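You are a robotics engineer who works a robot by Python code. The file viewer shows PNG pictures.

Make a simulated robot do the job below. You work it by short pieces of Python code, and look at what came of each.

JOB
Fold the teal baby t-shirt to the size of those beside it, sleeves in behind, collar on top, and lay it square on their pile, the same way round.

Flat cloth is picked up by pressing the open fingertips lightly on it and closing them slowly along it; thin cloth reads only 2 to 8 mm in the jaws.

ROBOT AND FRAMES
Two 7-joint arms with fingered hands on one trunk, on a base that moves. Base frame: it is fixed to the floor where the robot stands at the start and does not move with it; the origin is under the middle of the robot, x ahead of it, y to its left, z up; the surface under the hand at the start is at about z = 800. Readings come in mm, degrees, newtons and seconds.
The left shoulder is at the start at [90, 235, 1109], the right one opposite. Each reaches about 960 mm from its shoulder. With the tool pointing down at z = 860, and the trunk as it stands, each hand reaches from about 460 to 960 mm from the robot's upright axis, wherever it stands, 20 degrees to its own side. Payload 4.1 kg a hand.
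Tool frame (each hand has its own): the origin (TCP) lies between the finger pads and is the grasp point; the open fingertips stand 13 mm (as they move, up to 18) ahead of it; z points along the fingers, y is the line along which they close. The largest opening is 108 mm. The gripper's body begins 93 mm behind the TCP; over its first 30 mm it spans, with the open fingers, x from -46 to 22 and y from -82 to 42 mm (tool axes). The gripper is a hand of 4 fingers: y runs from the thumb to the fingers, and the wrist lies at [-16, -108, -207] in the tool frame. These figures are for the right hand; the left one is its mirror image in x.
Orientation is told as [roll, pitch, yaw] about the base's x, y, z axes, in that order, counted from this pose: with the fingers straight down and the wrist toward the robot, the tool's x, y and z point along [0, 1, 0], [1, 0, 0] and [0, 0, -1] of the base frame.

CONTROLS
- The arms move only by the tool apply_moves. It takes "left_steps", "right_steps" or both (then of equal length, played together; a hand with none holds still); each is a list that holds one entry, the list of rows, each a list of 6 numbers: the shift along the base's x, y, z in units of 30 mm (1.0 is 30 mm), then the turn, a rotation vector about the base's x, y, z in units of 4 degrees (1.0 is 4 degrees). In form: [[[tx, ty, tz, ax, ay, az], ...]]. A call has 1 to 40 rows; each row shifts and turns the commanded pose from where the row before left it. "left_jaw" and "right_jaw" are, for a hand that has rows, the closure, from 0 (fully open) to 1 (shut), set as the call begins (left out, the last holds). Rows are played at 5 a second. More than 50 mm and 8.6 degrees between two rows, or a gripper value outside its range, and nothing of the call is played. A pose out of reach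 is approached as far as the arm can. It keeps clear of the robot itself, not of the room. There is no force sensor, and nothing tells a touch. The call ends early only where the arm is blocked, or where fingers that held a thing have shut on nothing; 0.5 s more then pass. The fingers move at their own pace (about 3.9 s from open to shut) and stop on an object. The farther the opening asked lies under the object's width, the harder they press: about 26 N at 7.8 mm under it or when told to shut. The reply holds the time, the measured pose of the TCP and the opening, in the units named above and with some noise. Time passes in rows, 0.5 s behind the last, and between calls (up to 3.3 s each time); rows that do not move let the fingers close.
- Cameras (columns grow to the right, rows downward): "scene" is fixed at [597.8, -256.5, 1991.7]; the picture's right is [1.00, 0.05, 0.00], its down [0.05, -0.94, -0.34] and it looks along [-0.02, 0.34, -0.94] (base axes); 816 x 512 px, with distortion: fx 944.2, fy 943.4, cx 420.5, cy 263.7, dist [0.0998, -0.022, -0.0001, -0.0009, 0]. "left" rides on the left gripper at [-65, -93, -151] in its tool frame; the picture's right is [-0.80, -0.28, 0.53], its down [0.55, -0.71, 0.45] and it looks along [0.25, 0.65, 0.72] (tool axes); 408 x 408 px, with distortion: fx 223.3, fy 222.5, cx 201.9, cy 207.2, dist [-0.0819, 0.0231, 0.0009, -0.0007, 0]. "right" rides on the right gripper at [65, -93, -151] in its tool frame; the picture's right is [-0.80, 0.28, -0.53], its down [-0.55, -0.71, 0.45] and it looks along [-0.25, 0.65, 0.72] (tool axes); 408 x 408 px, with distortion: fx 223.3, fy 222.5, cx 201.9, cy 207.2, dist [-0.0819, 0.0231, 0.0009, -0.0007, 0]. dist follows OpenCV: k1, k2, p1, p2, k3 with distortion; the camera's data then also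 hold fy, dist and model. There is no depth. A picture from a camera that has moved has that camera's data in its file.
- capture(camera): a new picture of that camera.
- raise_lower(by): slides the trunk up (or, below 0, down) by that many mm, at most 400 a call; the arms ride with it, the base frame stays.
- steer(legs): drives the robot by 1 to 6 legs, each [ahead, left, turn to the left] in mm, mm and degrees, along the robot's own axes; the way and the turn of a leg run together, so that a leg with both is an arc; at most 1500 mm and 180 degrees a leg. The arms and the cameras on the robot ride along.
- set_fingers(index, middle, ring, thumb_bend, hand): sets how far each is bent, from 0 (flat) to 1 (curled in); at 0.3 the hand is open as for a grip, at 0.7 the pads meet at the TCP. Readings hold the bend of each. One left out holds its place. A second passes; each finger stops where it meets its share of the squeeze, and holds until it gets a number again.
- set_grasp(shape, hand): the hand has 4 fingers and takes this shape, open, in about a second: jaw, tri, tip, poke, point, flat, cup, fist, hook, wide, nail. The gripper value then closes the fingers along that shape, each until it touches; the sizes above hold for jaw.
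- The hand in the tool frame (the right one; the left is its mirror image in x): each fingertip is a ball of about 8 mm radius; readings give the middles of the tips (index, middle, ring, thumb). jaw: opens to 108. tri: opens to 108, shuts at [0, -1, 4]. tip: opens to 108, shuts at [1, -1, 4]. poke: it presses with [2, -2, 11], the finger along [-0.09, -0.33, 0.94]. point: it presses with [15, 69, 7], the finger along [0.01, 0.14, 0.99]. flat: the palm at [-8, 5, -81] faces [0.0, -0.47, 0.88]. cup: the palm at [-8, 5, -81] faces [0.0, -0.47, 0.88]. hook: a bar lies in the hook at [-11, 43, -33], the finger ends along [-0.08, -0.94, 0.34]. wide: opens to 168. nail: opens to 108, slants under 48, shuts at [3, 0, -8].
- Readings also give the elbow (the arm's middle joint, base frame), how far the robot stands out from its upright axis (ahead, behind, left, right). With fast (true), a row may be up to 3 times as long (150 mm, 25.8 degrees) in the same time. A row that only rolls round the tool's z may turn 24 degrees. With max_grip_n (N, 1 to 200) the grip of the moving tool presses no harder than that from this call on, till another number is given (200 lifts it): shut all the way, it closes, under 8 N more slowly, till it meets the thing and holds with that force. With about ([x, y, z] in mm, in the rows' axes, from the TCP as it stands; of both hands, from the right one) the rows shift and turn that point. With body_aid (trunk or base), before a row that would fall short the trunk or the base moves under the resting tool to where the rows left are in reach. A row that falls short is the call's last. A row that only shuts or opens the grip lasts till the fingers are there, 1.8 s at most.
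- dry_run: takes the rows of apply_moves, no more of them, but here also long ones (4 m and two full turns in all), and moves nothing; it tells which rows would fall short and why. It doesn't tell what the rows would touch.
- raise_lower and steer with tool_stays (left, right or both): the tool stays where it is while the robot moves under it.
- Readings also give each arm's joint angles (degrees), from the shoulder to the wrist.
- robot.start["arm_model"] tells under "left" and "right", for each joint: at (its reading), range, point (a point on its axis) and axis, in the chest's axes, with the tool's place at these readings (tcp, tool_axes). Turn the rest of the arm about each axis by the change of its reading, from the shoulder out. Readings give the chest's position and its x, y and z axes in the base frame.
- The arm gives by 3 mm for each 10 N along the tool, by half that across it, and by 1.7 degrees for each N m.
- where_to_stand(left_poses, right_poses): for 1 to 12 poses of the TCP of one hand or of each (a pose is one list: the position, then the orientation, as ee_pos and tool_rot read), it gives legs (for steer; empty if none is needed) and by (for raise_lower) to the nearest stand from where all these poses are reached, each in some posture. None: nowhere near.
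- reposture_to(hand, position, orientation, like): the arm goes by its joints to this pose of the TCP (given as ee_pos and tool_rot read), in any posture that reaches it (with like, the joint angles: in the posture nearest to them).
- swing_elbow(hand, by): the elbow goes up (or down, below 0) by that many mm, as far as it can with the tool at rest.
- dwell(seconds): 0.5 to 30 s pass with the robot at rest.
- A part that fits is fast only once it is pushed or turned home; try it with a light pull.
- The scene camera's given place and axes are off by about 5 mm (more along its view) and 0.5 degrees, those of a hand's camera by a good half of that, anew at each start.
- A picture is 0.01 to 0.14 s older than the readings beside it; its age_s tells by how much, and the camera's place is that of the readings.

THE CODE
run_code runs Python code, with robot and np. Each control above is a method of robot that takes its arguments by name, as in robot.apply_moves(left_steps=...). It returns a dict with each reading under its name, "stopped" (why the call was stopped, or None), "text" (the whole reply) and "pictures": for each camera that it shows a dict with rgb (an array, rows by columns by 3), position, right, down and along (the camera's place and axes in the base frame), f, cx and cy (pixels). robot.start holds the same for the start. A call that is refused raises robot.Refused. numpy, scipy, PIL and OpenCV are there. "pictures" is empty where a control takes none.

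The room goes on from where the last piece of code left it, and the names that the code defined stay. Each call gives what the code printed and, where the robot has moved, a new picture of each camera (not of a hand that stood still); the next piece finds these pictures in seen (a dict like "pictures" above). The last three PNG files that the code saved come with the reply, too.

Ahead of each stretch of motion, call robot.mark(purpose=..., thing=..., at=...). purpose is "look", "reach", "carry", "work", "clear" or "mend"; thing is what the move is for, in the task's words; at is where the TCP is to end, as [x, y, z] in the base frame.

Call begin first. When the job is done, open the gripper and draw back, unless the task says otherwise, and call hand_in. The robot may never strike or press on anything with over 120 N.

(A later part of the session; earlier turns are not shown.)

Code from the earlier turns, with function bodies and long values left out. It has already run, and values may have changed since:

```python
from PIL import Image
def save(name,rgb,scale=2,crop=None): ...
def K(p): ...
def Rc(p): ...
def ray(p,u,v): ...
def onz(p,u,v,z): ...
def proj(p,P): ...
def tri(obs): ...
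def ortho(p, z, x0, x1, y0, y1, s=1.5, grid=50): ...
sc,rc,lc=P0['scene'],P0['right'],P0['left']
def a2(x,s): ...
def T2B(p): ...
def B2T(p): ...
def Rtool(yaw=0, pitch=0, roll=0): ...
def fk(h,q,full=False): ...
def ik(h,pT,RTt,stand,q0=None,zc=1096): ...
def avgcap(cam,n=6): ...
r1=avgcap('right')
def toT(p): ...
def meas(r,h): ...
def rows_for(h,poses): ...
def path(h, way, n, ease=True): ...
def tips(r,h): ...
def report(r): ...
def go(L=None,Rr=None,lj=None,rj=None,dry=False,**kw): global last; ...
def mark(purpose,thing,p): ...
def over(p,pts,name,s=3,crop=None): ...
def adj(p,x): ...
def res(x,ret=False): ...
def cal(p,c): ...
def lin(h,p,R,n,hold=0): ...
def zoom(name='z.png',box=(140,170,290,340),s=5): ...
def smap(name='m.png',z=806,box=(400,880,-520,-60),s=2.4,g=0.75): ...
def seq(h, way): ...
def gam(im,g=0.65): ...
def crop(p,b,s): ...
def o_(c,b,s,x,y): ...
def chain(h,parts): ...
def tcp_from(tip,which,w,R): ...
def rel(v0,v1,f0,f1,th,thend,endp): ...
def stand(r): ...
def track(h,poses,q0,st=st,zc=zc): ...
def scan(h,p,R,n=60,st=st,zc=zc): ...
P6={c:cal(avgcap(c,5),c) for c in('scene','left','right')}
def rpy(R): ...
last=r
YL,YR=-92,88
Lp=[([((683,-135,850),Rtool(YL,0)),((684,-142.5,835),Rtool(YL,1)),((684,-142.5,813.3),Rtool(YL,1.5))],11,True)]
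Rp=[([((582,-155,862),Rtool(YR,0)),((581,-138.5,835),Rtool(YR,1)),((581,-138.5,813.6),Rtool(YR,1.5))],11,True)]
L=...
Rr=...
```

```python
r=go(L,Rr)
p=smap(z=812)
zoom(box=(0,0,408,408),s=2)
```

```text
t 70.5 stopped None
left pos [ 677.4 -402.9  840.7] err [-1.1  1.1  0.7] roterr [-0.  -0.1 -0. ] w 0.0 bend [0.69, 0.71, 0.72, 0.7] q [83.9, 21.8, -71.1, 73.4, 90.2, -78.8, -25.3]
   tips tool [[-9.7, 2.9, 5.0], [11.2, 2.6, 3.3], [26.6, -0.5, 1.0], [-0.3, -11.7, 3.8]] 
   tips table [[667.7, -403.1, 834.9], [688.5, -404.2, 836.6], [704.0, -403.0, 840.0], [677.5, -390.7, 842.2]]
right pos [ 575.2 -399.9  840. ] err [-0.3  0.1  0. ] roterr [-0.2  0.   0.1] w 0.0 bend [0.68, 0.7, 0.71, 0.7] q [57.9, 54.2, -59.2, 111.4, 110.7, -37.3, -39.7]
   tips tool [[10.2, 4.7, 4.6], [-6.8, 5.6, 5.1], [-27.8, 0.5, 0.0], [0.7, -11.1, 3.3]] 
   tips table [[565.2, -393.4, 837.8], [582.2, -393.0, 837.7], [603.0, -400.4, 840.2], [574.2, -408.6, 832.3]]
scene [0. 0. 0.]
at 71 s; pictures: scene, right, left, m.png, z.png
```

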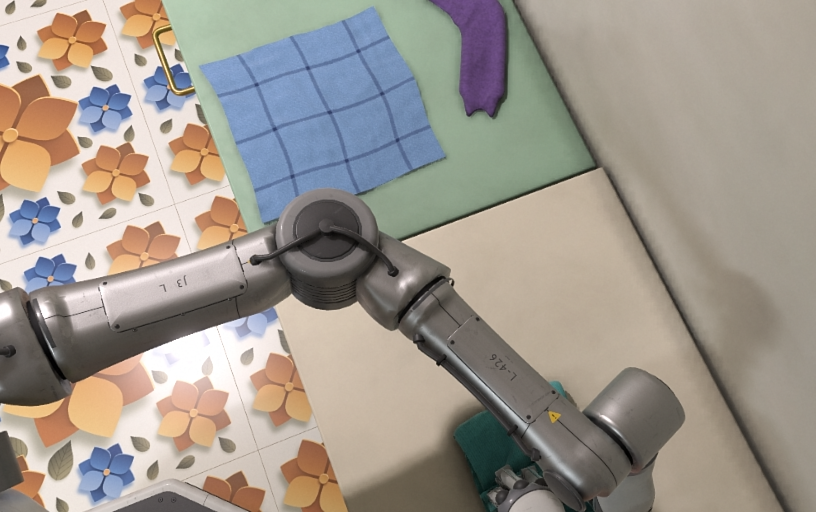

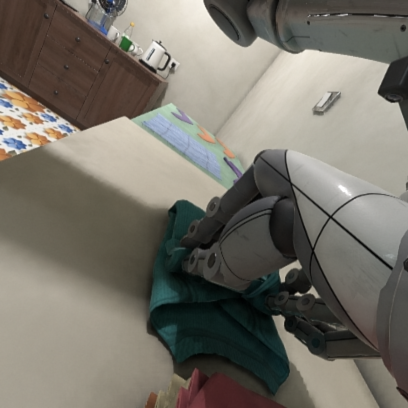

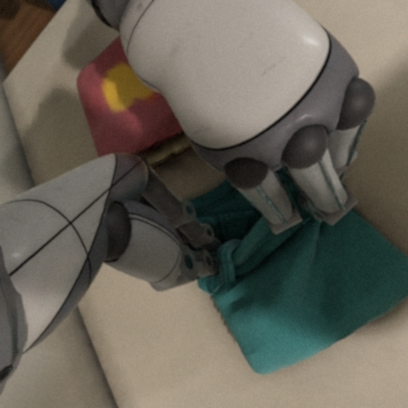

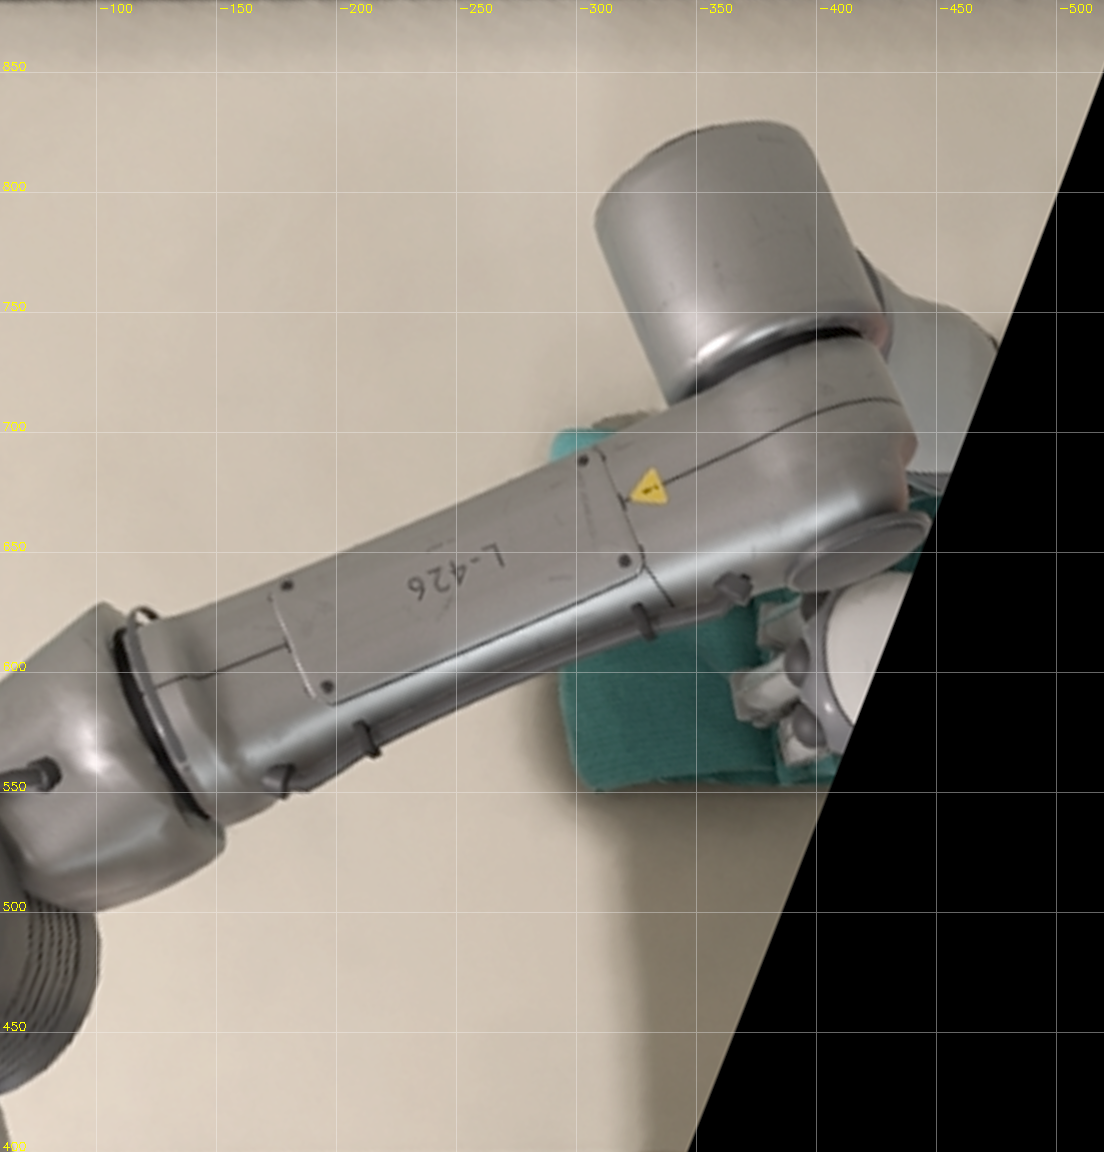

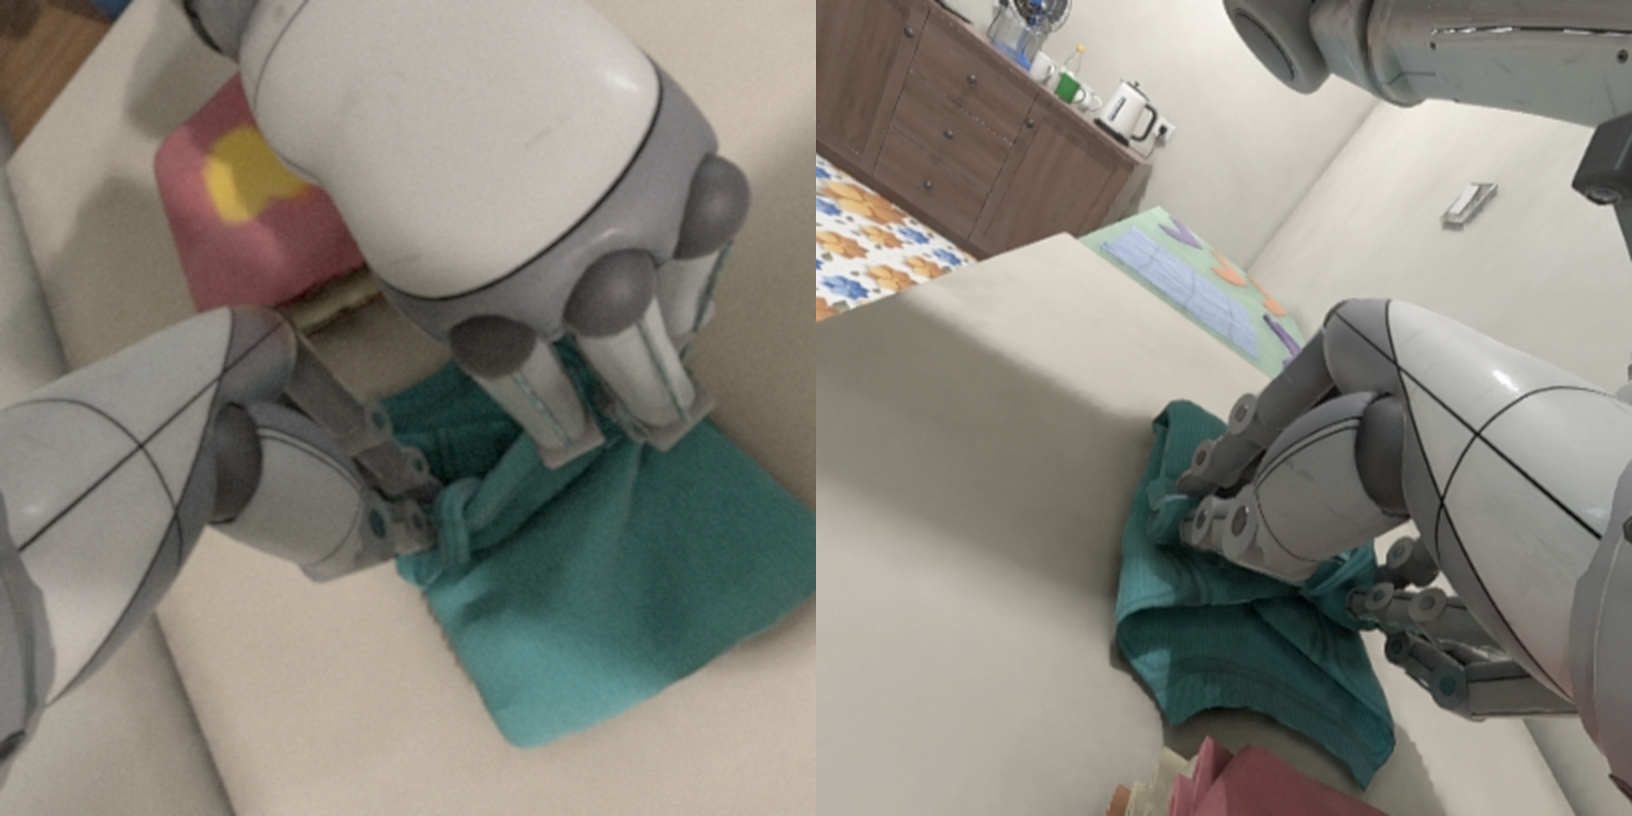

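```python
P7={c:cal(avgcap(c,5),c) for c in('scene','left','right')}
Image.fromarray(gam(np.hstack([ortho(P7['right'],803,520,740,-520,-260,3),ortho(P7['left'],815,520,740,-520,-260,3)]),0.65)).save('a.png')
print('far crease corner',tri([(P7['scene'],554,382),(P7['left'],259,373)]))
```

```text
scene [0. 0. 0.]
left [0. 0. 0.]
right [0. 0. 0.]
far crease corner (array([ 692. , -294.2,  825.6]), [0.5, 0.5])
at 71 s; pictures: a.png
```

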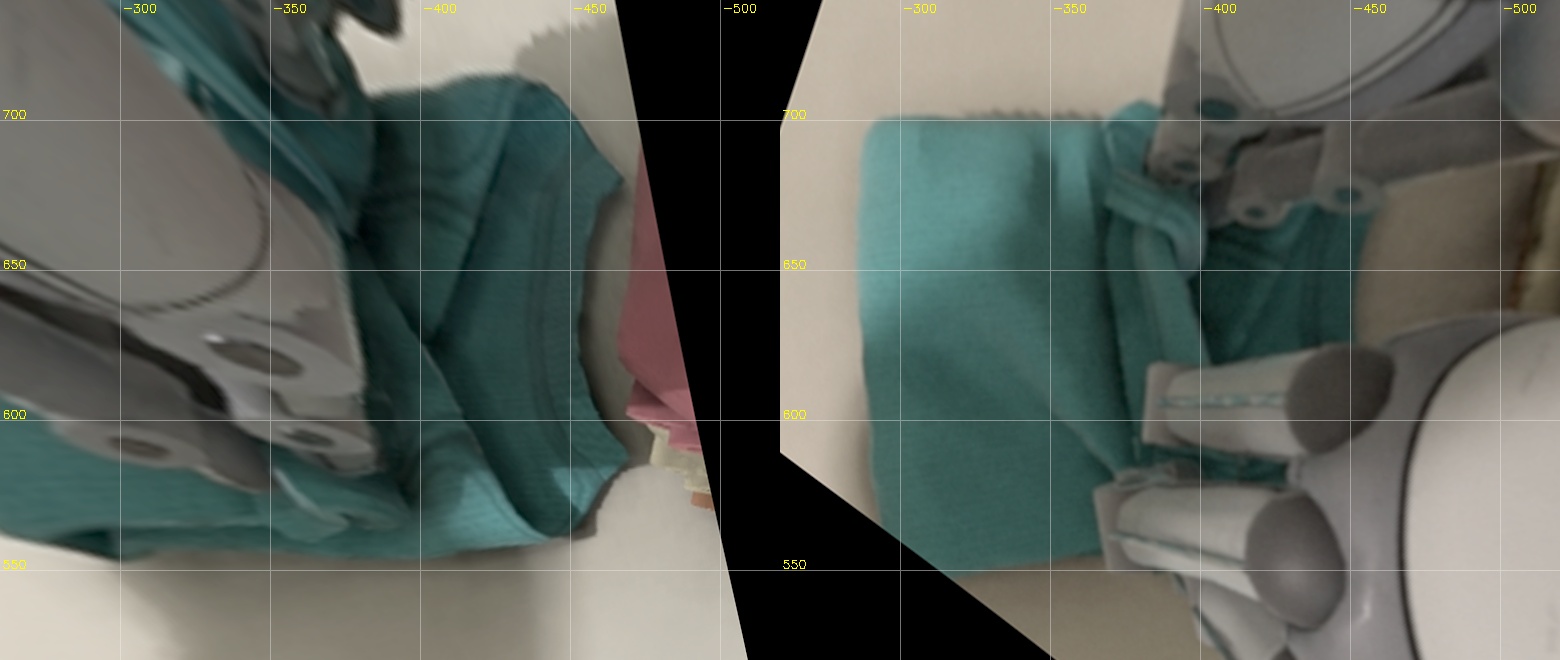

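```python
mark('clear','hem of the teal t-shirt',(575.5,-404,840))
def rel2(yaw,u,which,a,b,p0,p1,p2,w1,n=7,m=3):
    out=[]
    for i in range(1,n+1):
        s=i/n; R=Rtool(yaw,p0+(p1-p0)*s**1.5); w=-3+(w1+3)*s
        t=tcp_from((u,a[0]+(b[0]-a[0])*s,a[1]+(b[1]-a[1])*s),which,w,R); t[0]=u; out.append((t,R))
    for i in range(1,m+1):
        s=i/m; R=Rtool(yaw,p1+(p2-p1)*s)
        t=tcp_from((u,b[0]-2*s,b[1]+4*s),which,w1,R); t[0]=u; out.append((t,R))
    return out
L=rel2(YL,678.5,'f',(-406,835.5),(-432,838),-25,-5,9,38)
Rr=rel2(YR,575.5,'t',(-405,834),(-430,837),25,5,-9,38)
print(np.array([p for p,R in L]).round().tolist()); print(np.array([p for p,R in Rr]).round().tolist())
go(L,Rr,dry=True)
r=go(L,Rr,lj=0.65,rj=0.65)
zoom(box=(100,130,340,400),s=3)
```

```text
[[678.0, -403.0, 843.0], [678.0, -404.0, 844.0], [678.0, -405.0, 845.0], [678.0, -405.0, 846.0], [678.0, -405.0, 846.0], [678.0, -406.0, 845.0], [678.0, -406.0, 844.0], [678.0, -406.0, 843.0], [678.0, -407.0, 843.0], [678.0, -407.0, 842.0]]
[[576.0, -402.0, 841.0], [576.0, -402.0, 842.0], [576.0, -403.0, 843.0], [576.0, -403.0, 844.0], [576.0, -403.0, 844.0], [576.0, -404.0, 843.0], [576.0, -404.0, 842.0], [576.0, -404.0, 841.0], [576.0, -405.0, 841.0], [576.0, -405.0, 840.0]]
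every row is in reach
left fingertips at the last pose, as now bent (base frame): [[777.0, -92.0, 838.0], [797.0, -84.0, 840.0], [810.0, -74.0, 841.0], [781.0, -75.0, 837.0]]
right fingertips at the last pose, as now bent (base frame): [[682.0, -128.0, 834.0], [697.0, -119.0, 834.0], [718.0, -115.0, 839.0], [696.0, -138.0, 837.0]]
t 73.6 stopped None
left pos [ 677.3 -405.6  843.1] err [-1.2  1.6  1.3] roterr [ 0.2 -0.  -0.2] w 38.2 bend [0.56, 0.56, 0.56, 0.56] q [69.0, 31.9, -55.3, 82.5, 99.9, -61.5, -38.2]
   tips tool [[-8.3, 27.1, 4.7], [11.4, 27.2, 3.7], [27.1, 26.6, 0.6], [2.0, -28.7, 2.6]] 
   tips table [[668.0, -432.8, 842.6], [687.7, -433.5, 843.6], [703.4, -433.0, 846.6], [680.4, -377.7, 836.1]]
right pos [ 575.1 -405.4  840.3] err [-0.4 -0.   0.5] roterr [-0.3  0.1 -0. ] w 29.6 bend [0.6, 0.59, 0.62, 0.6] q [79.3, 48.0, -76.7, 111.4, 92.2, -56.3, -10.9]
   tips tool [[9.3, 21.2, 4.1], [-10.2, 23.7, 3.8], [-27.5, 18.9, 0.2], [-1.0, -20.0, 1.6]] 
   tips table [[566.5, -384.8, 832.8], [586.1, -383.0, 832.7], [603.2, -387.8, 837.0], [575.4, -425.4, 842.0]]
at 74 s; pictures: scene, right, left, z.png
```

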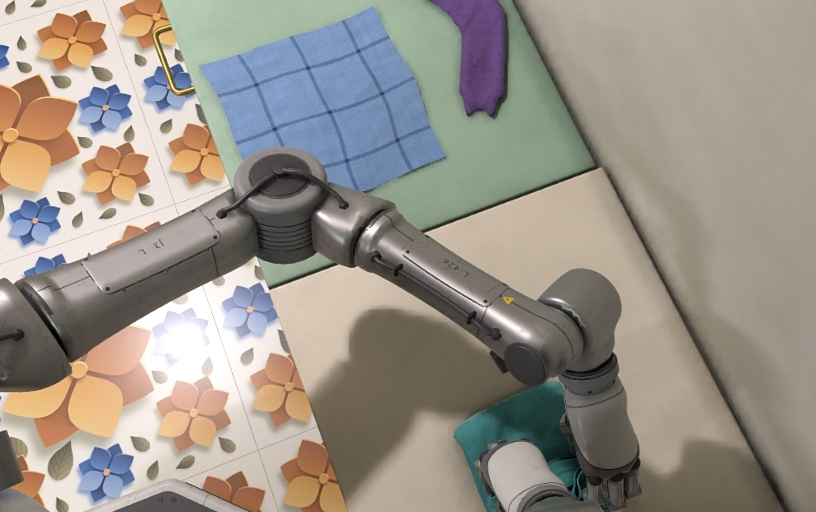

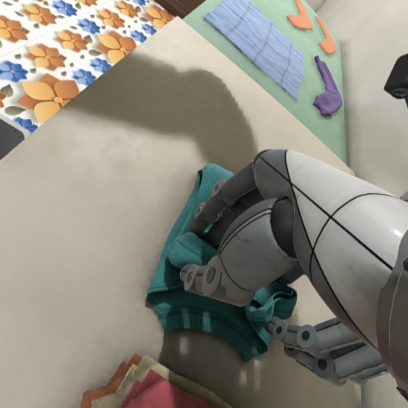

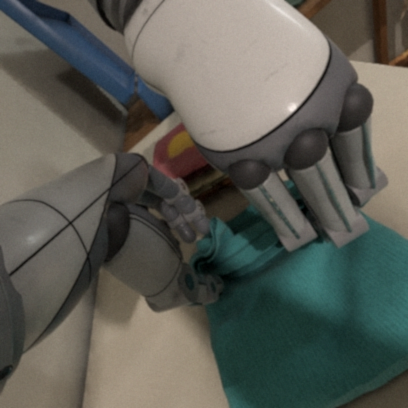

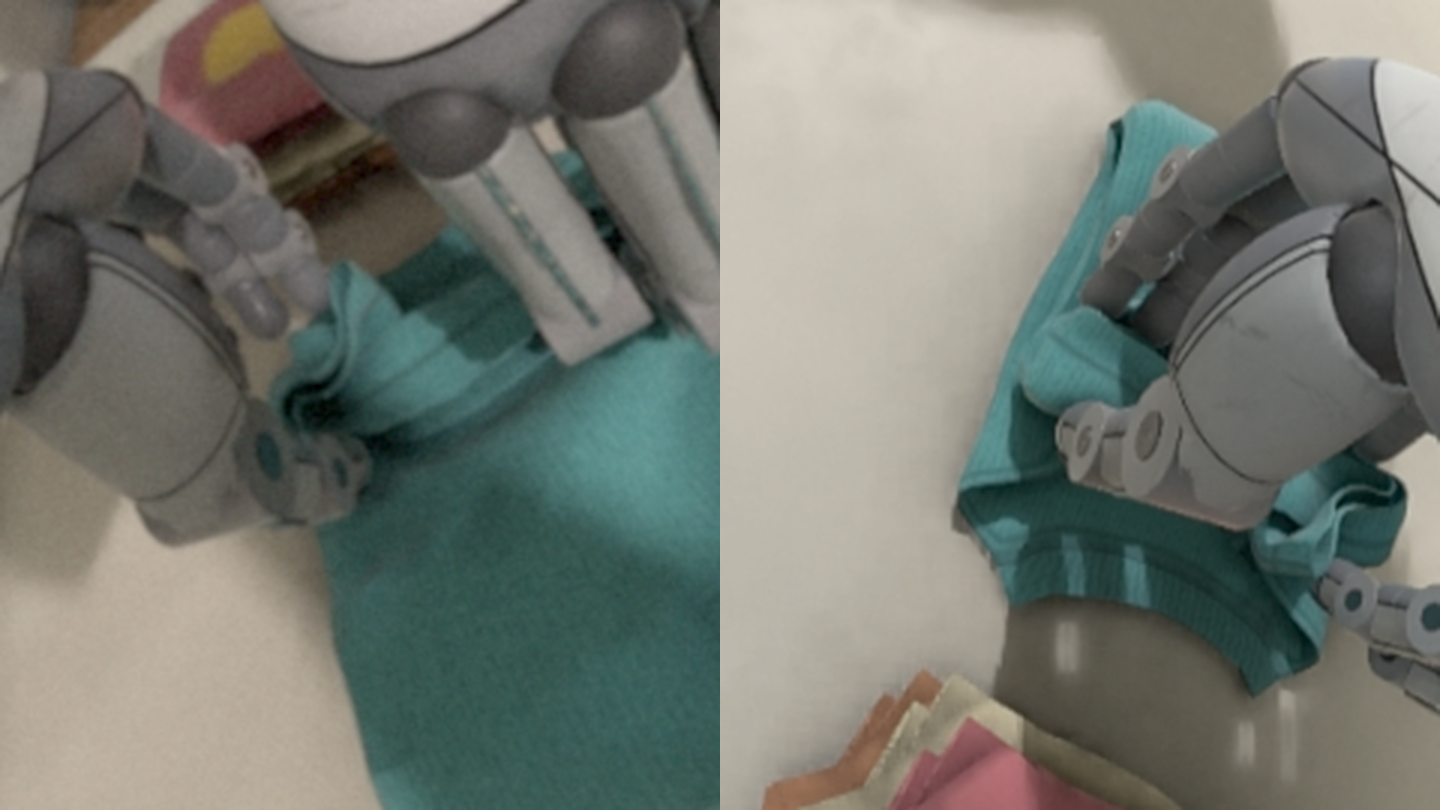

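```python
def wp(yaw,u,which,v,z,pitch,w=38):
    R=Rtool(yaw,pitch); t=tcp_from((u,v,z),which,w,R); t[0]=u; return (t,R)
mark('work','smooth the hem of the teal t-shirt',(578,-460,880))
L=path('left',[wp(YL,677,'t',-405,833,16),wp(YL,675,'t',-440,831,22),wp(YL,675,'t',-448,850,22),wp(YL,672,'t',-425,890,15)],18)
Rr=path('right',[wp(YR,578,'f',-410,832,-20),wp(YR,578,'f',-436,832,-26),wp(YR,578,'f',-445,851,-26),wp(YR,570,'f',-445,895,-15)],18)
print(np.array([p for p,R in L]).round().tolist()); print(np.array([p for p,R in Rr]).round().tolist())
go(L,Rr,dry=True)
r=go(L,Rr)
zoom(box=(60,130,360,408),s=3)
```

```text
[[678.0, -410.0, 842.0], [678.0, -415.0, 842.0], [678.0, -420.0, 843.0], [677.0, -426.0, 843.0], [677.0, -434.0, 843.0], [676.0, -443.0, 843.0], [676.0, -452.0, 843.0], [675.0, -460.0, 844.0], [675.0, -465.0, 845.0], [675.0, -470.0, 854.0], [675.0, -471.0, 863.0], [675.0, -471.0, 871.0], [674.0, -469.0, 877.0], [674.0, -465.0, 884.0], [673.0, -461.0, 889.0], [673.0, -457.0, 894.0], [672.0, -453.0, 897.0], [672.0, -450.0, 900.0]]
[[576.0, -408.0, 840.0], [576.0, -412.0, 841.0], [577.0, -417.0, 842.0], [578.0, -423.0, 843.0], [578.0, -430.0, 844.0], [578.0, -438.0, 845.0], [578.0, -447.0, 846.0], [578.0, -455.0, 847.0], [578.0, -460.0, 849.0], [578.0, -465.0, 857.0], [578.0, -467.0, 866.0], [578.0, -468.0, 873.0], [577.0, -469.0, 881.0], [575.0, -469.0, 887.0], [574.0, -469.0, 893.0], [572.0, -469.0, 899.0], [571.0, -470.0, 903.0], [570.0, -470.0, 906.0]]
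every row is in reach
left fingertips at the last pose, as now bent (base frame): [[799.0, -155.0, 904.0], [817.0, -147.0, 904.0], [832.0, -140.0, 906.0], [789.0, -101.0, 890.0]]
right fingertips at the last pose, as now bent (base frame): [[699.0, -173.0, 896.0], [716.0, -164.0, 896.0], [734.0, -161.0, 900.0], [723.0, -206.0, 908.0]]
t 77.9 stopped None
left pos [ 670.3 -448.   900.9] err [-1.7  1.8  1.1] roterr [-0.1  0.   0.1] w 38.2 bend [0.56, 0.56, 0.56, 0.56] q [71.2, 30.4, -51.9, 84.0, 101.8, -59.6, -34.6]
   tips tool [[-8.3, 27.1, 4.7], [11.4, 27.2, 3.7], [27.1, 26.6, 0.6], [2.0, -28.7, 2.6]] 
   tips table [[661.1, -475.1, 903.4], [680.8, -475.6, 904.4], [696.5, -474.7, 907.3], [673.2, -421.0, 890.9]]
right pos [ 569.6 -469.2  905.5] err [-0.4  0.3 -0.2] roterr [ 0.2 -0.   0.1] w 38.6 bend [0.56, 0.56, 0.56, 0.55] q [85.0, 56.3, -74.5, 114.7, 100.9, -64.5, -14.0]
   tips tool [[9.3, 26.7, 4.5], [-9.3, 27.1, 3.9], [-28.5, 26.6, 0.9], [-1.9, -27.2, 3.4]] 
   tips table [[561.1, -444.2, 894.3], [579.8, -444.3, 894.8], [599.0, -444.7, 897.8], [570.6, -496.4, 909.2]]
at 78 s; pictures: scene, right, left, z.png
```

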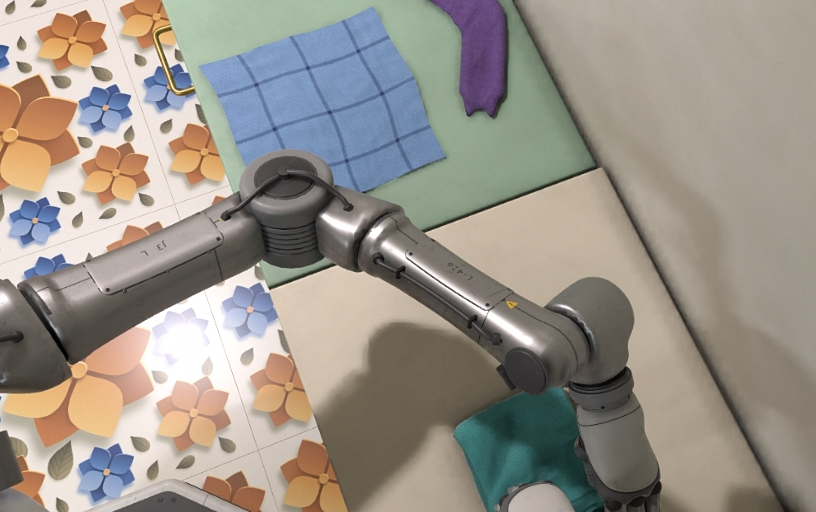

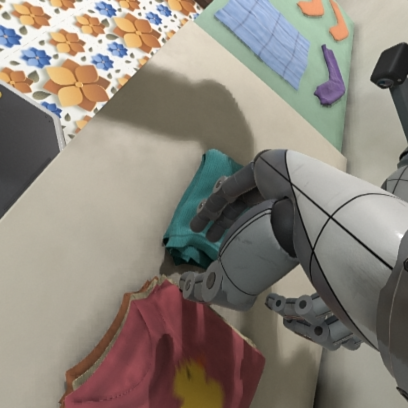

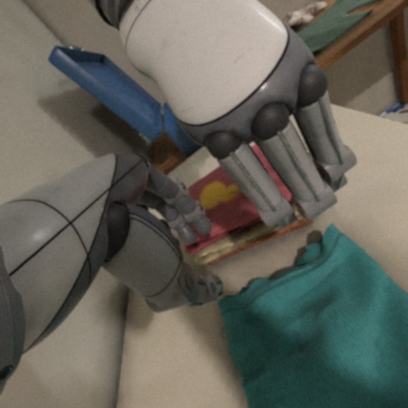

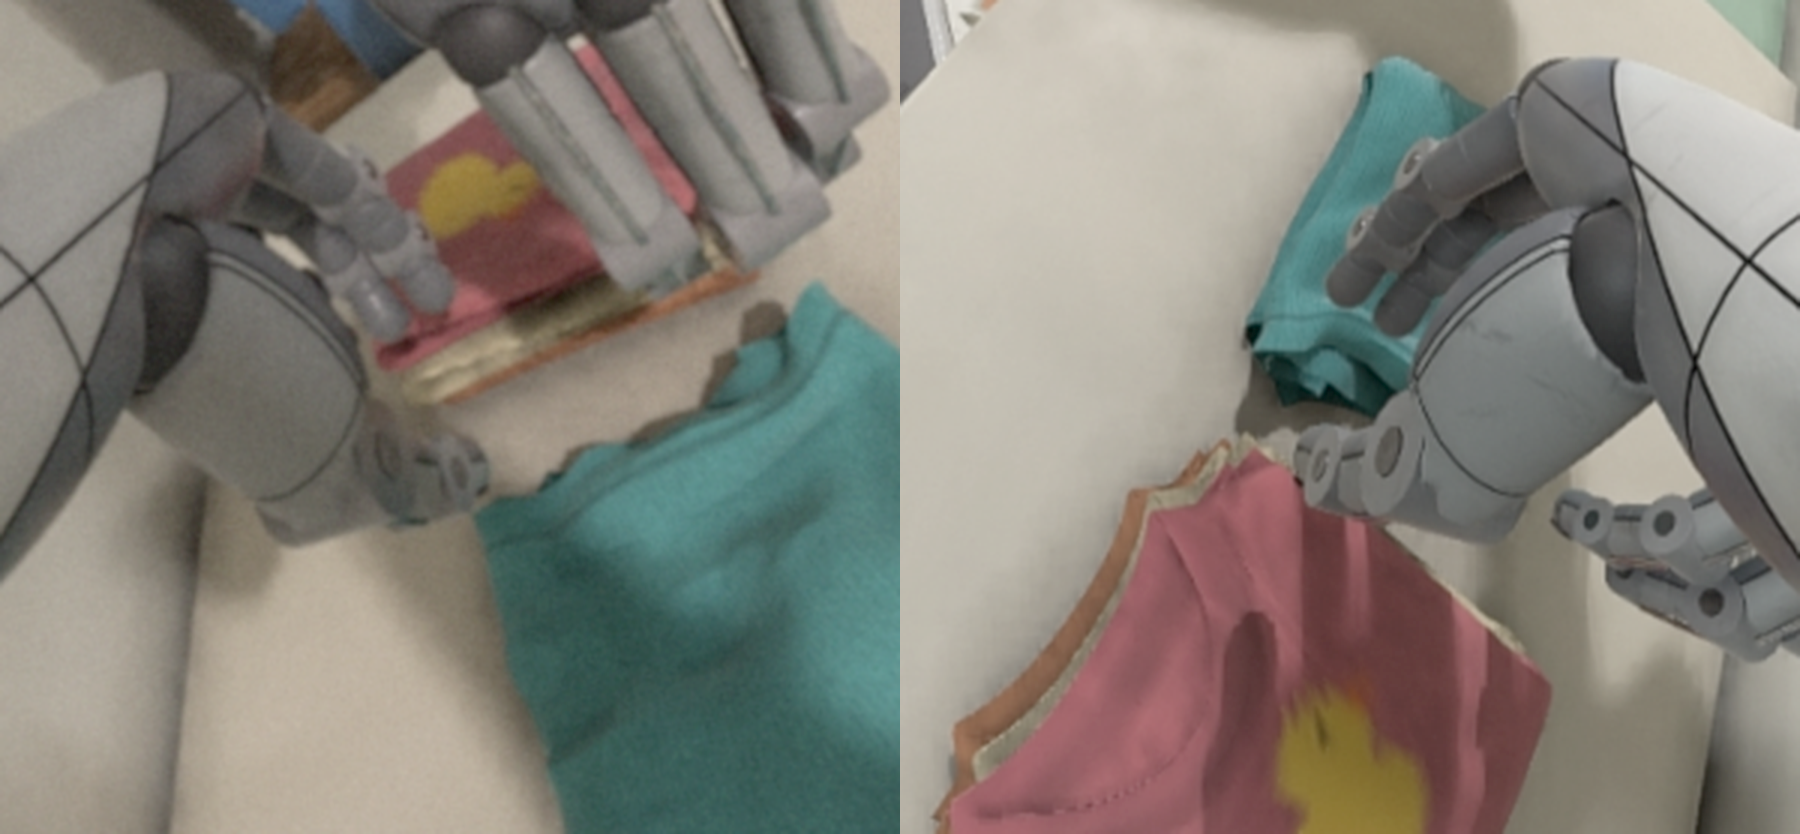

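```python
P8={c:cal(avgcap(c,5),c) for c in('scene','left','right')}
Image.fromarray(gam(np.hstack([ortho(P8['scene'],818,520,740,-520,-260,3),ortho(P8['left'],818,520,740,-520,-260,3)]),0.65)).save('a.png')
Image.fromarray(crop(P8['right'],(140,135,260,290),7)).save('b.png')
Image.fromarray(crop(P8['scene'],(440,370,620,512),7)).save('c.png')
```

```text
scene [0. 0. 0.]
left [0. 0. 0.]
right [0. 0. 0.]
at 78 s; pictures: a.png, b.png, c.png
```

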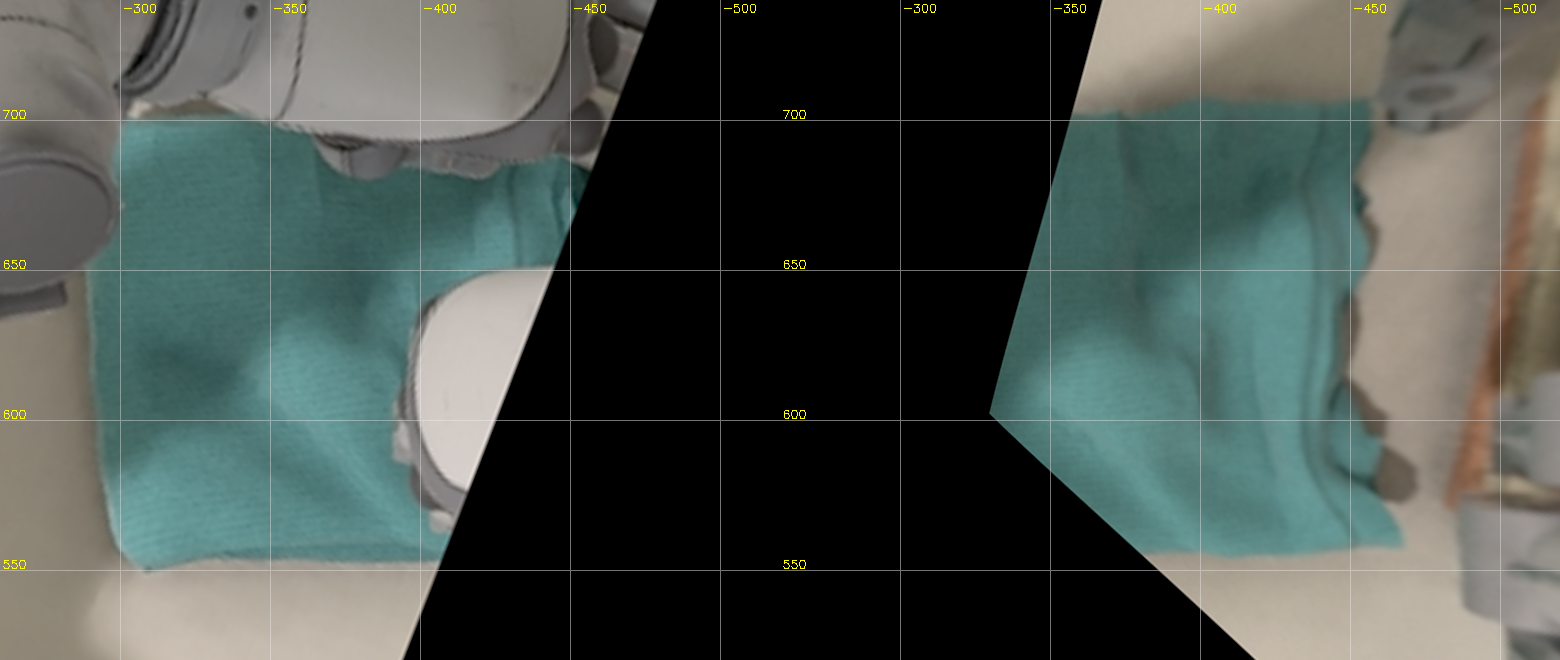

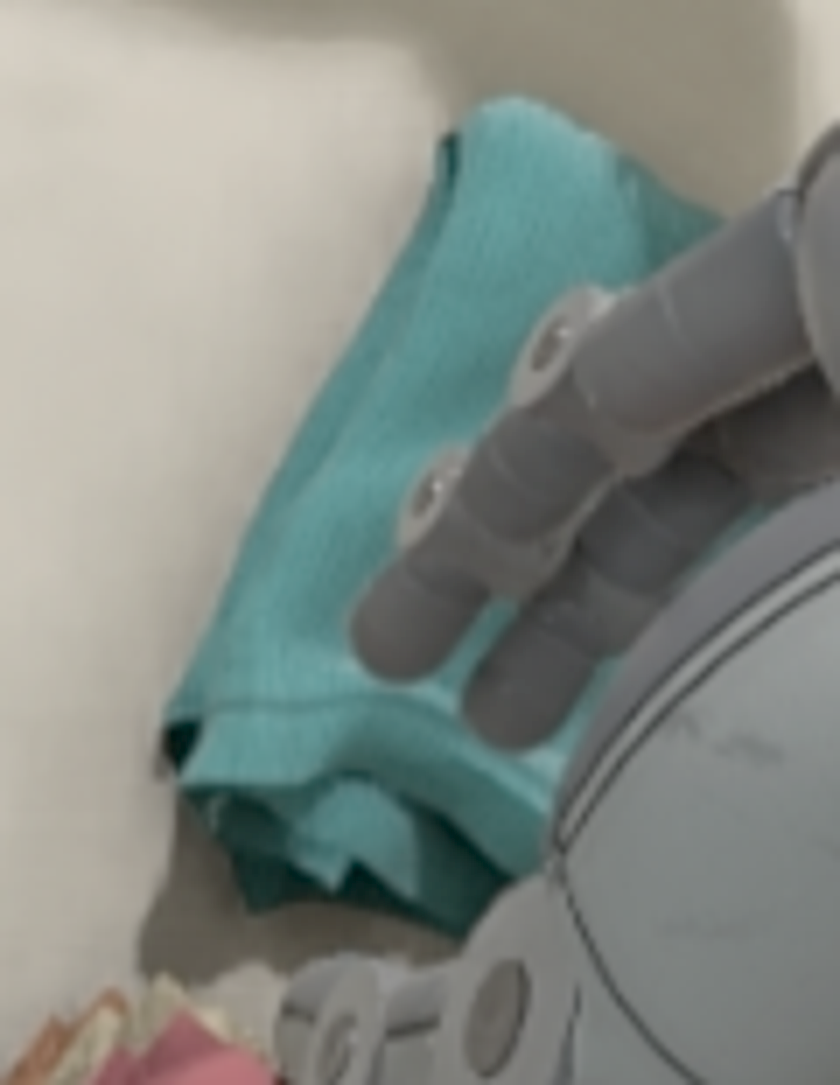

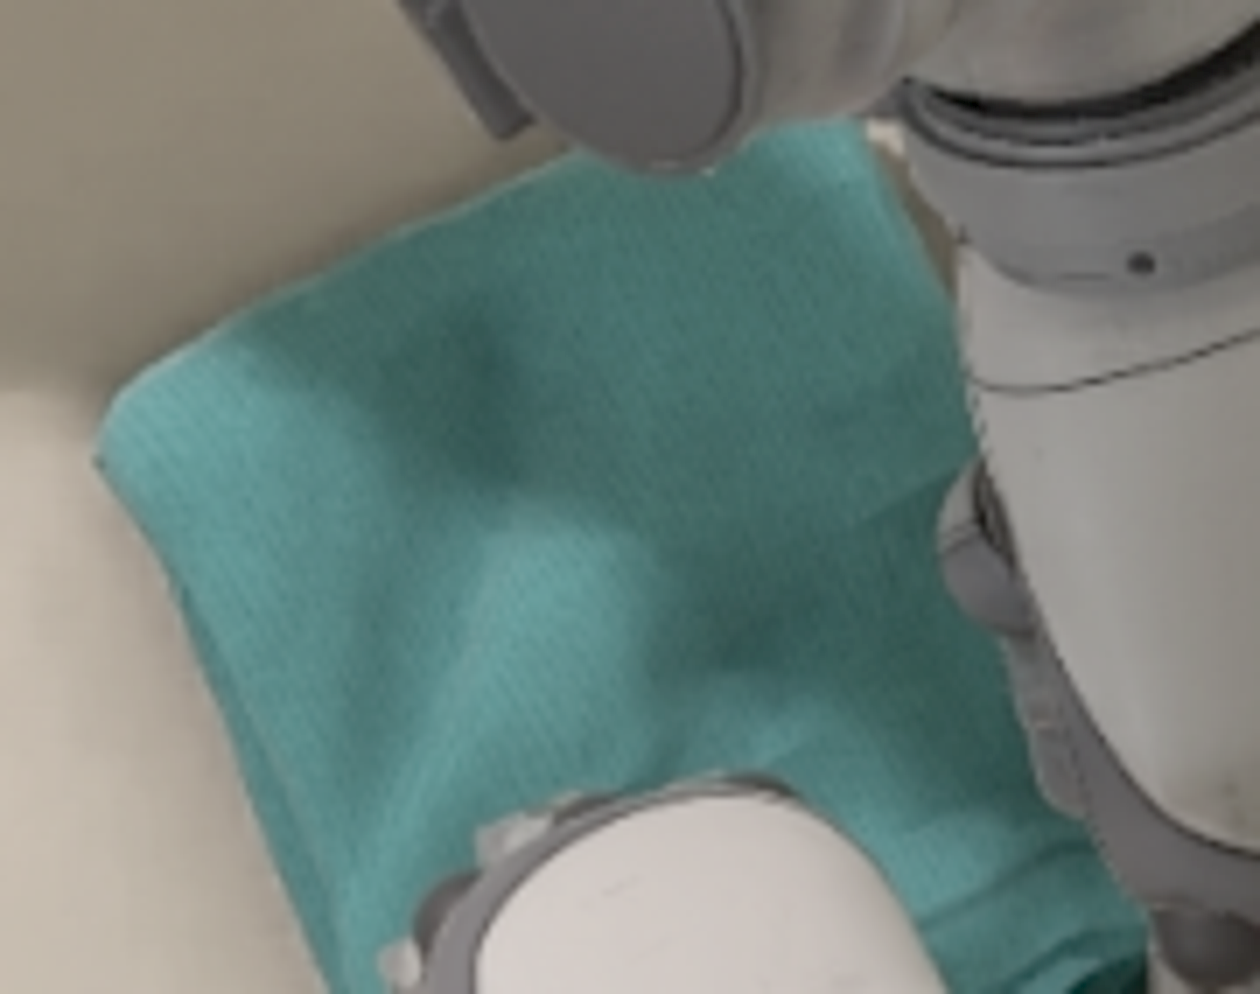

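```python
for nm,p,(x,y) in(('leg foot',P6['left'],(343,33)),):
    print(nm,onz(p,x,y,0).round())
rT=toT(rc); r1T=cal(r1,'right')
for z in(450,600,700,760):
    print(z,'r0 edge',onz(rT,305,287,z).round(),onz(rT,337,407,z).round(),'l6',onz(P6['left'],337,2,z).round(),onz(P6['left'],222,10,z).round(),'l8',onz(P8['left'],407,2,z).round(),onz(P8['left'],315,62,z).round())
poses=[((627,-303,815),Rtool(-89,17)),((627,-316,815),Rtool(-89,33)),((627,-370,1000),Rtool(-89,0)),((560,-480,1040),Rtool(-45,0)),((545,-565,1015),Rtool(-9,0)),((630,-578,940),Rtool(-9,-20)),((700,-589,875),Rtool(-9,-35)),((740,-595,900),Rtool(-9,0))]
for s_ in[(-5,-364),(20,-480),(20,-560),(40,-520)]:
    print(s_); track('left',poses,last['left_joint angles'],np.array(s_,float))
save('a.png',P8['left']['rgb'],3,(0,0,408,204)); save('b.png',P6['left']['rgb'],3,(0,0,408,204))
```

```text
leg foot [ -482. -1544.     0.]
450 r0 edge [  461. -1419.   450.] [  -41. -1422.   450.] l6 [ -148. -1095.   450.] [   53. -2140.   450.] l8 [ -704. -1725.   450.] [ -206. -1857.   450.]
600 r0 edge [  431. -1188.   600.] [   34. -1191.   600.] l6 [  48. -811.  600.] [  197. -1586.   600.] l8 [ -362. -1356.   600.] [    6. -1454.   600.]
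700 r0 edge [  411. -1034.   700.] [   85. -1036.   700.] l6 [ 178. -622.  700.] [  292. -1216.   700.] l8 [ -135. -1111.   700.] [  147. -1185.   700.]
760 r0 edge [ 399. -942.  760.] [ 115. -944.  760.] l6 [ 257. -509.  760.] [ 350. -995.  760.] l8 [   2. -963.  760.] [  231. -1024.   760.]
(-5, -364)
left [ 627 -303  815] [ 54.  46. -49.  97. 104. -56. -43.] 0.0 elbow [377.  82. 975.]
left [ 627 -316  815] [ 46.  42. -38.  93. 115. -55. -57.] 0.0 elbow [353.  77. 923.]
left [ 627 -370 1000] [ 80.  40. -51.  96. 101. -74. -18.] 0.0 elbow [ 446.    4. 1108.]
left [ 560 -480 1040] [ 84.  28. -53. 113.  65. -86.  52.] 0.0 elbow [ 467.  -78. 1111.]
left [ 545 -565 1015] [  91.   11.  -62.  102.   54. -105.   91.] 0.0 elbow [ 463. -206. 1119.]
left [ 630 -578  940] [ 91.   2. -60.  65.  65. -94.  68.] 0.0 elbow [ 448. -259. 1099.]
left [ 700 -589  875] [ 99. -12. -74.  21.  90. -82.  43.] 44.8 elbow [ 402. -350. 1114.]
left [ 740 -595  900] [ 94.  -0. -81.  52.  60. -67.  70.] 0.0 elbow [ 441. -280. 1108.]
(20, -480)
left [ 627 -303  815] [ 46.  57. -41. 100. 114. -61. -53.] 0.0 elbow [344.  35. 985.]
left [ 627 -316  815] [ 39.  52. -32.  94. 125. -62. -66.] 0.0 elbow [326.  26. 938.]
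left [ 627 -370 1000] [ 71.  54. -43. 105. 107. -78. -23.] 0.0 elbow [ 422.  -21. 1096.]
left [ 560 -480 1040] [ 76.  43. -45. 128.  71. -88.  50.] 0.0 elbow [ 460.  -86. 1094.]
left [ 545 -565 1015] [  84.   25.  -58.  123.   57. -110.   94.] 0.0 elbow [ 494. -216. 1101.]
left [ 630 -578  940] [  81.   19.  -58.   93.   66. -101.   74.] 0.0 elbow [ 493. -247. 1071.]
left [ 700 -589  875] [ 86.   5. -59.  50.  73. -95.  50.] 0.0 elbow [ 480. -346. 1075.]
left [ 740 -595  900] [ 77.  15. -62.  82.  41. -84.  68.] 0.0 elbow [ 486. -265. 1030.]
(20, -560)
left [ 627 -303  815] [ 43.  62. -36.  94. 120. -69. -62.] 0.0 elbow [318. -22. 993.]
left [ 627 -316  815] [ 37.  57. -28.  87. 131. -71. -73.] 0.0 elbow [307. -33. 951.]
left [ 627 -370 1000] [ 66.  60. -38. 104. 111. -82. -31.] 0.0 elbow [ 388.  -60. 1093.]
left [ 560 -480 1040] [ 69.  53. -38. 132.  77. -86.  43.] 0.0 elbow [ 419.  -98. 1086.]
left [ 545 -565 1015] [  78.   35.  -53.  132.   59. -111.   90.] 0.0 elbow [ 479. -219. 1087.]
left [ 630 -578  940] [  76.   29.  -54.  103.   67. -103.   72.] 0.0 elbow [ 485. -255. 1058.]
left [ 700 -589  875] [ 80.  17. -57.  66.  73. -99.  52.] 0.0 elbow [ 491. -338. 1056.]
left [ 740 -595  900] [ 71.  25. -59.  92.  41. -86.  65.] 0.0 elbow [ 479. -272. 1016.]
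(40, -520)
left [ 627 -303  815] [ 42.  62. -38. 102. 117. -63. -57.] 0.0 elbow [336.  19. 992.]
left [ 627 -316  815] [ 35.  57. -29.  95. 129. -64. -68.] 0.0 elbow [320.  10. 945.]
left [ 627 -370 1000] [ 68.  59. -40. 109. 109. -79. -25.] 0.0 elbow [ 415.  -28. 1094.]
left [ 560 -480 1040] [ 73.  49. -42. 134.  75. -88.  50.] 0.0 elbow [ 459.  -87. 1093.]
left [ 545 -565 1015] [  82.   30.  -56.  131.   60. -112.   96.] 0.0 elbow [ 509. -218. 1101.]
left [ 630 -578  940] [  79.   25.  -57.  103.   68. -103.   77.] 0.0 elbow [ 510. -244. 1066.]
left [ 700 -589  875] [ 81.  14. -59.  67.  74. -98.  56.] 0.0 elbow [ 510. -320. 1058.]
left [ 740 -595  900] [ 74.  21. -62.  92.  41. -87.  70.] 0.0 elbow [ 504. -258. 1024.]
at 78 s; pictures: a.png, b.png
```

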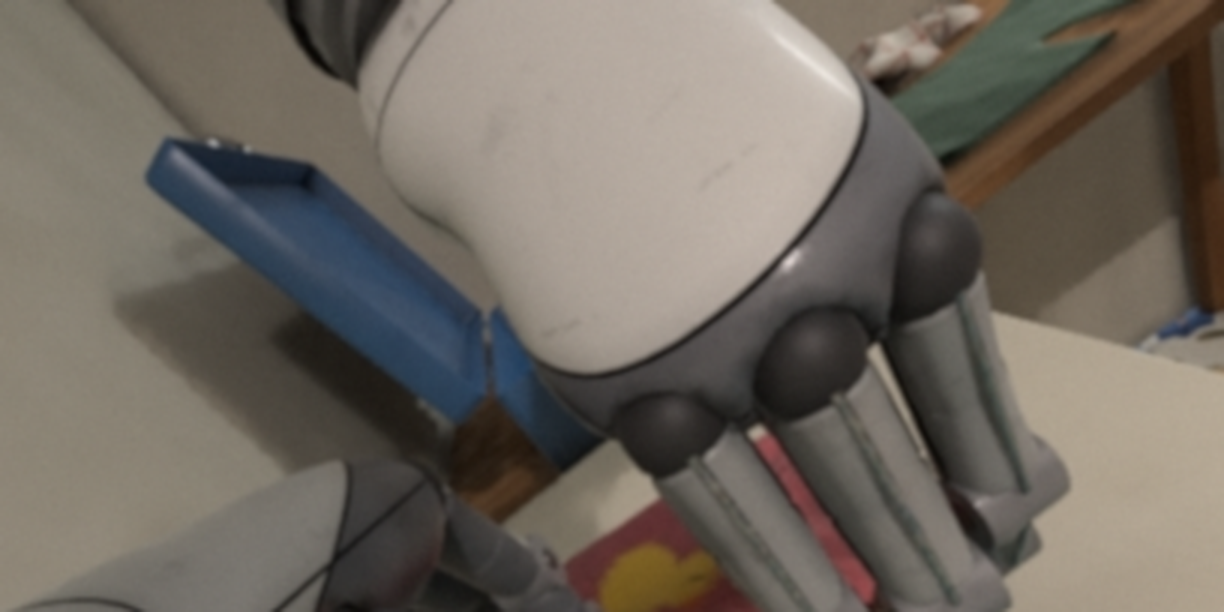

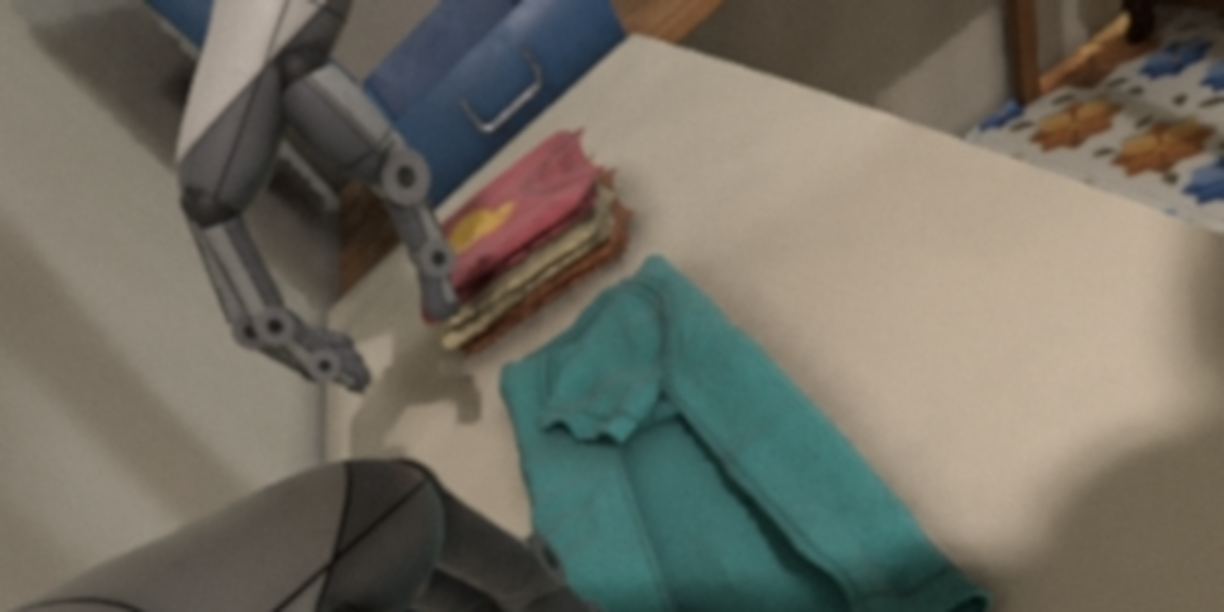

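```python
YP=-89
mark('reach','crease of the folded teal t-shirt',(628,-303,845))
L=path('left',[((645,-350,885),Rtool(-90,16)),wp(YP,628,'t',-279,842,17,32)],14)
Rr=path('right',[((530,-570,945),Rtool(68,-8)),((485,-675,960),Rtool(45,0))],14)
go(L,Rr,dry=True)
r=go(L,Rr,lj=0.70)
P9={c:cal(avgcap(c,5),c) for c in('scene','left','right')}
Image.fromarray(gam(np.hstack([ortho(P9['scene'],815,520,740,-500,-240,3),ortho(P9['left'],815,520,740,-500,-240,3)]),0.65)).save('a.png')
zoom(box=(60,100,360,400),s=3)
```

```text
every row is in reach
left fingertips at the last pose, as now bent (base frame): [[698.0, -37.0, 856.0], [715.0, -29.0, 856.0], [730.0, -21.0, 859.0], [685.0, 15.0, 841.0]]
right fingertips at the last pose, as now bent (base frame): [[724.0, -382.0, 956.0], [742.0, -388.0, 956.0], [759.0, -394.0, 959.0], [716.0, -436.0, 957.0]]
t 81.1 stopped None
left pos [ 626.1 -298.9  853.1] err [-1.9  1.7  1.4] roterr [ 0.3  0.2 -0.2] w 31.6 bend [0.57, 0.57, 0.58, 0.58] q [55.9, 48.5, -46.6, 100.7, 105.7, -57.9, -39.6]
   tips tool [[-8.2, 24.2, 5.2], [10.0, 24.7, 4.6], [27.4, 24.9, 0.4], [3.2, -25.0, 3.4]] 
   tips table [[618.2, -323.7, 855.1], [636.5, -323.7, 855.8], [653.8, -322.4, 859.8], [628.9, -275.9, 842.6]]
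right pos [ 484.7 -675.2  959.4] err [-0.3 -0.2 -0.6] roterr [ 0.2  0.2 -0. ] w 38.6 bend [0.56, 0.56, 0.56, 0.55] q [72.9, 103.0, -70.0, 139.9, 94.7, -42.4, 11.7]
   tips tool [[9.3, 26.7, 4.5], [-9.3, 27.1, 3.9], [-28.5, 26.6, 0.9], [-1.9, -27.2, 3.4]] 
   tips table [[497.0, -649.7, 954.9], [510.4, -662.6, 955.5], [523.7, -676.5, 958.4], [466.8, -695.7, 956.0]]
scene [0. 0. 0.]
left [0. 0. 0.]
right [0. 0. 0.]
at 81 s; pictures: scene, right, left, a.png, z.png
```

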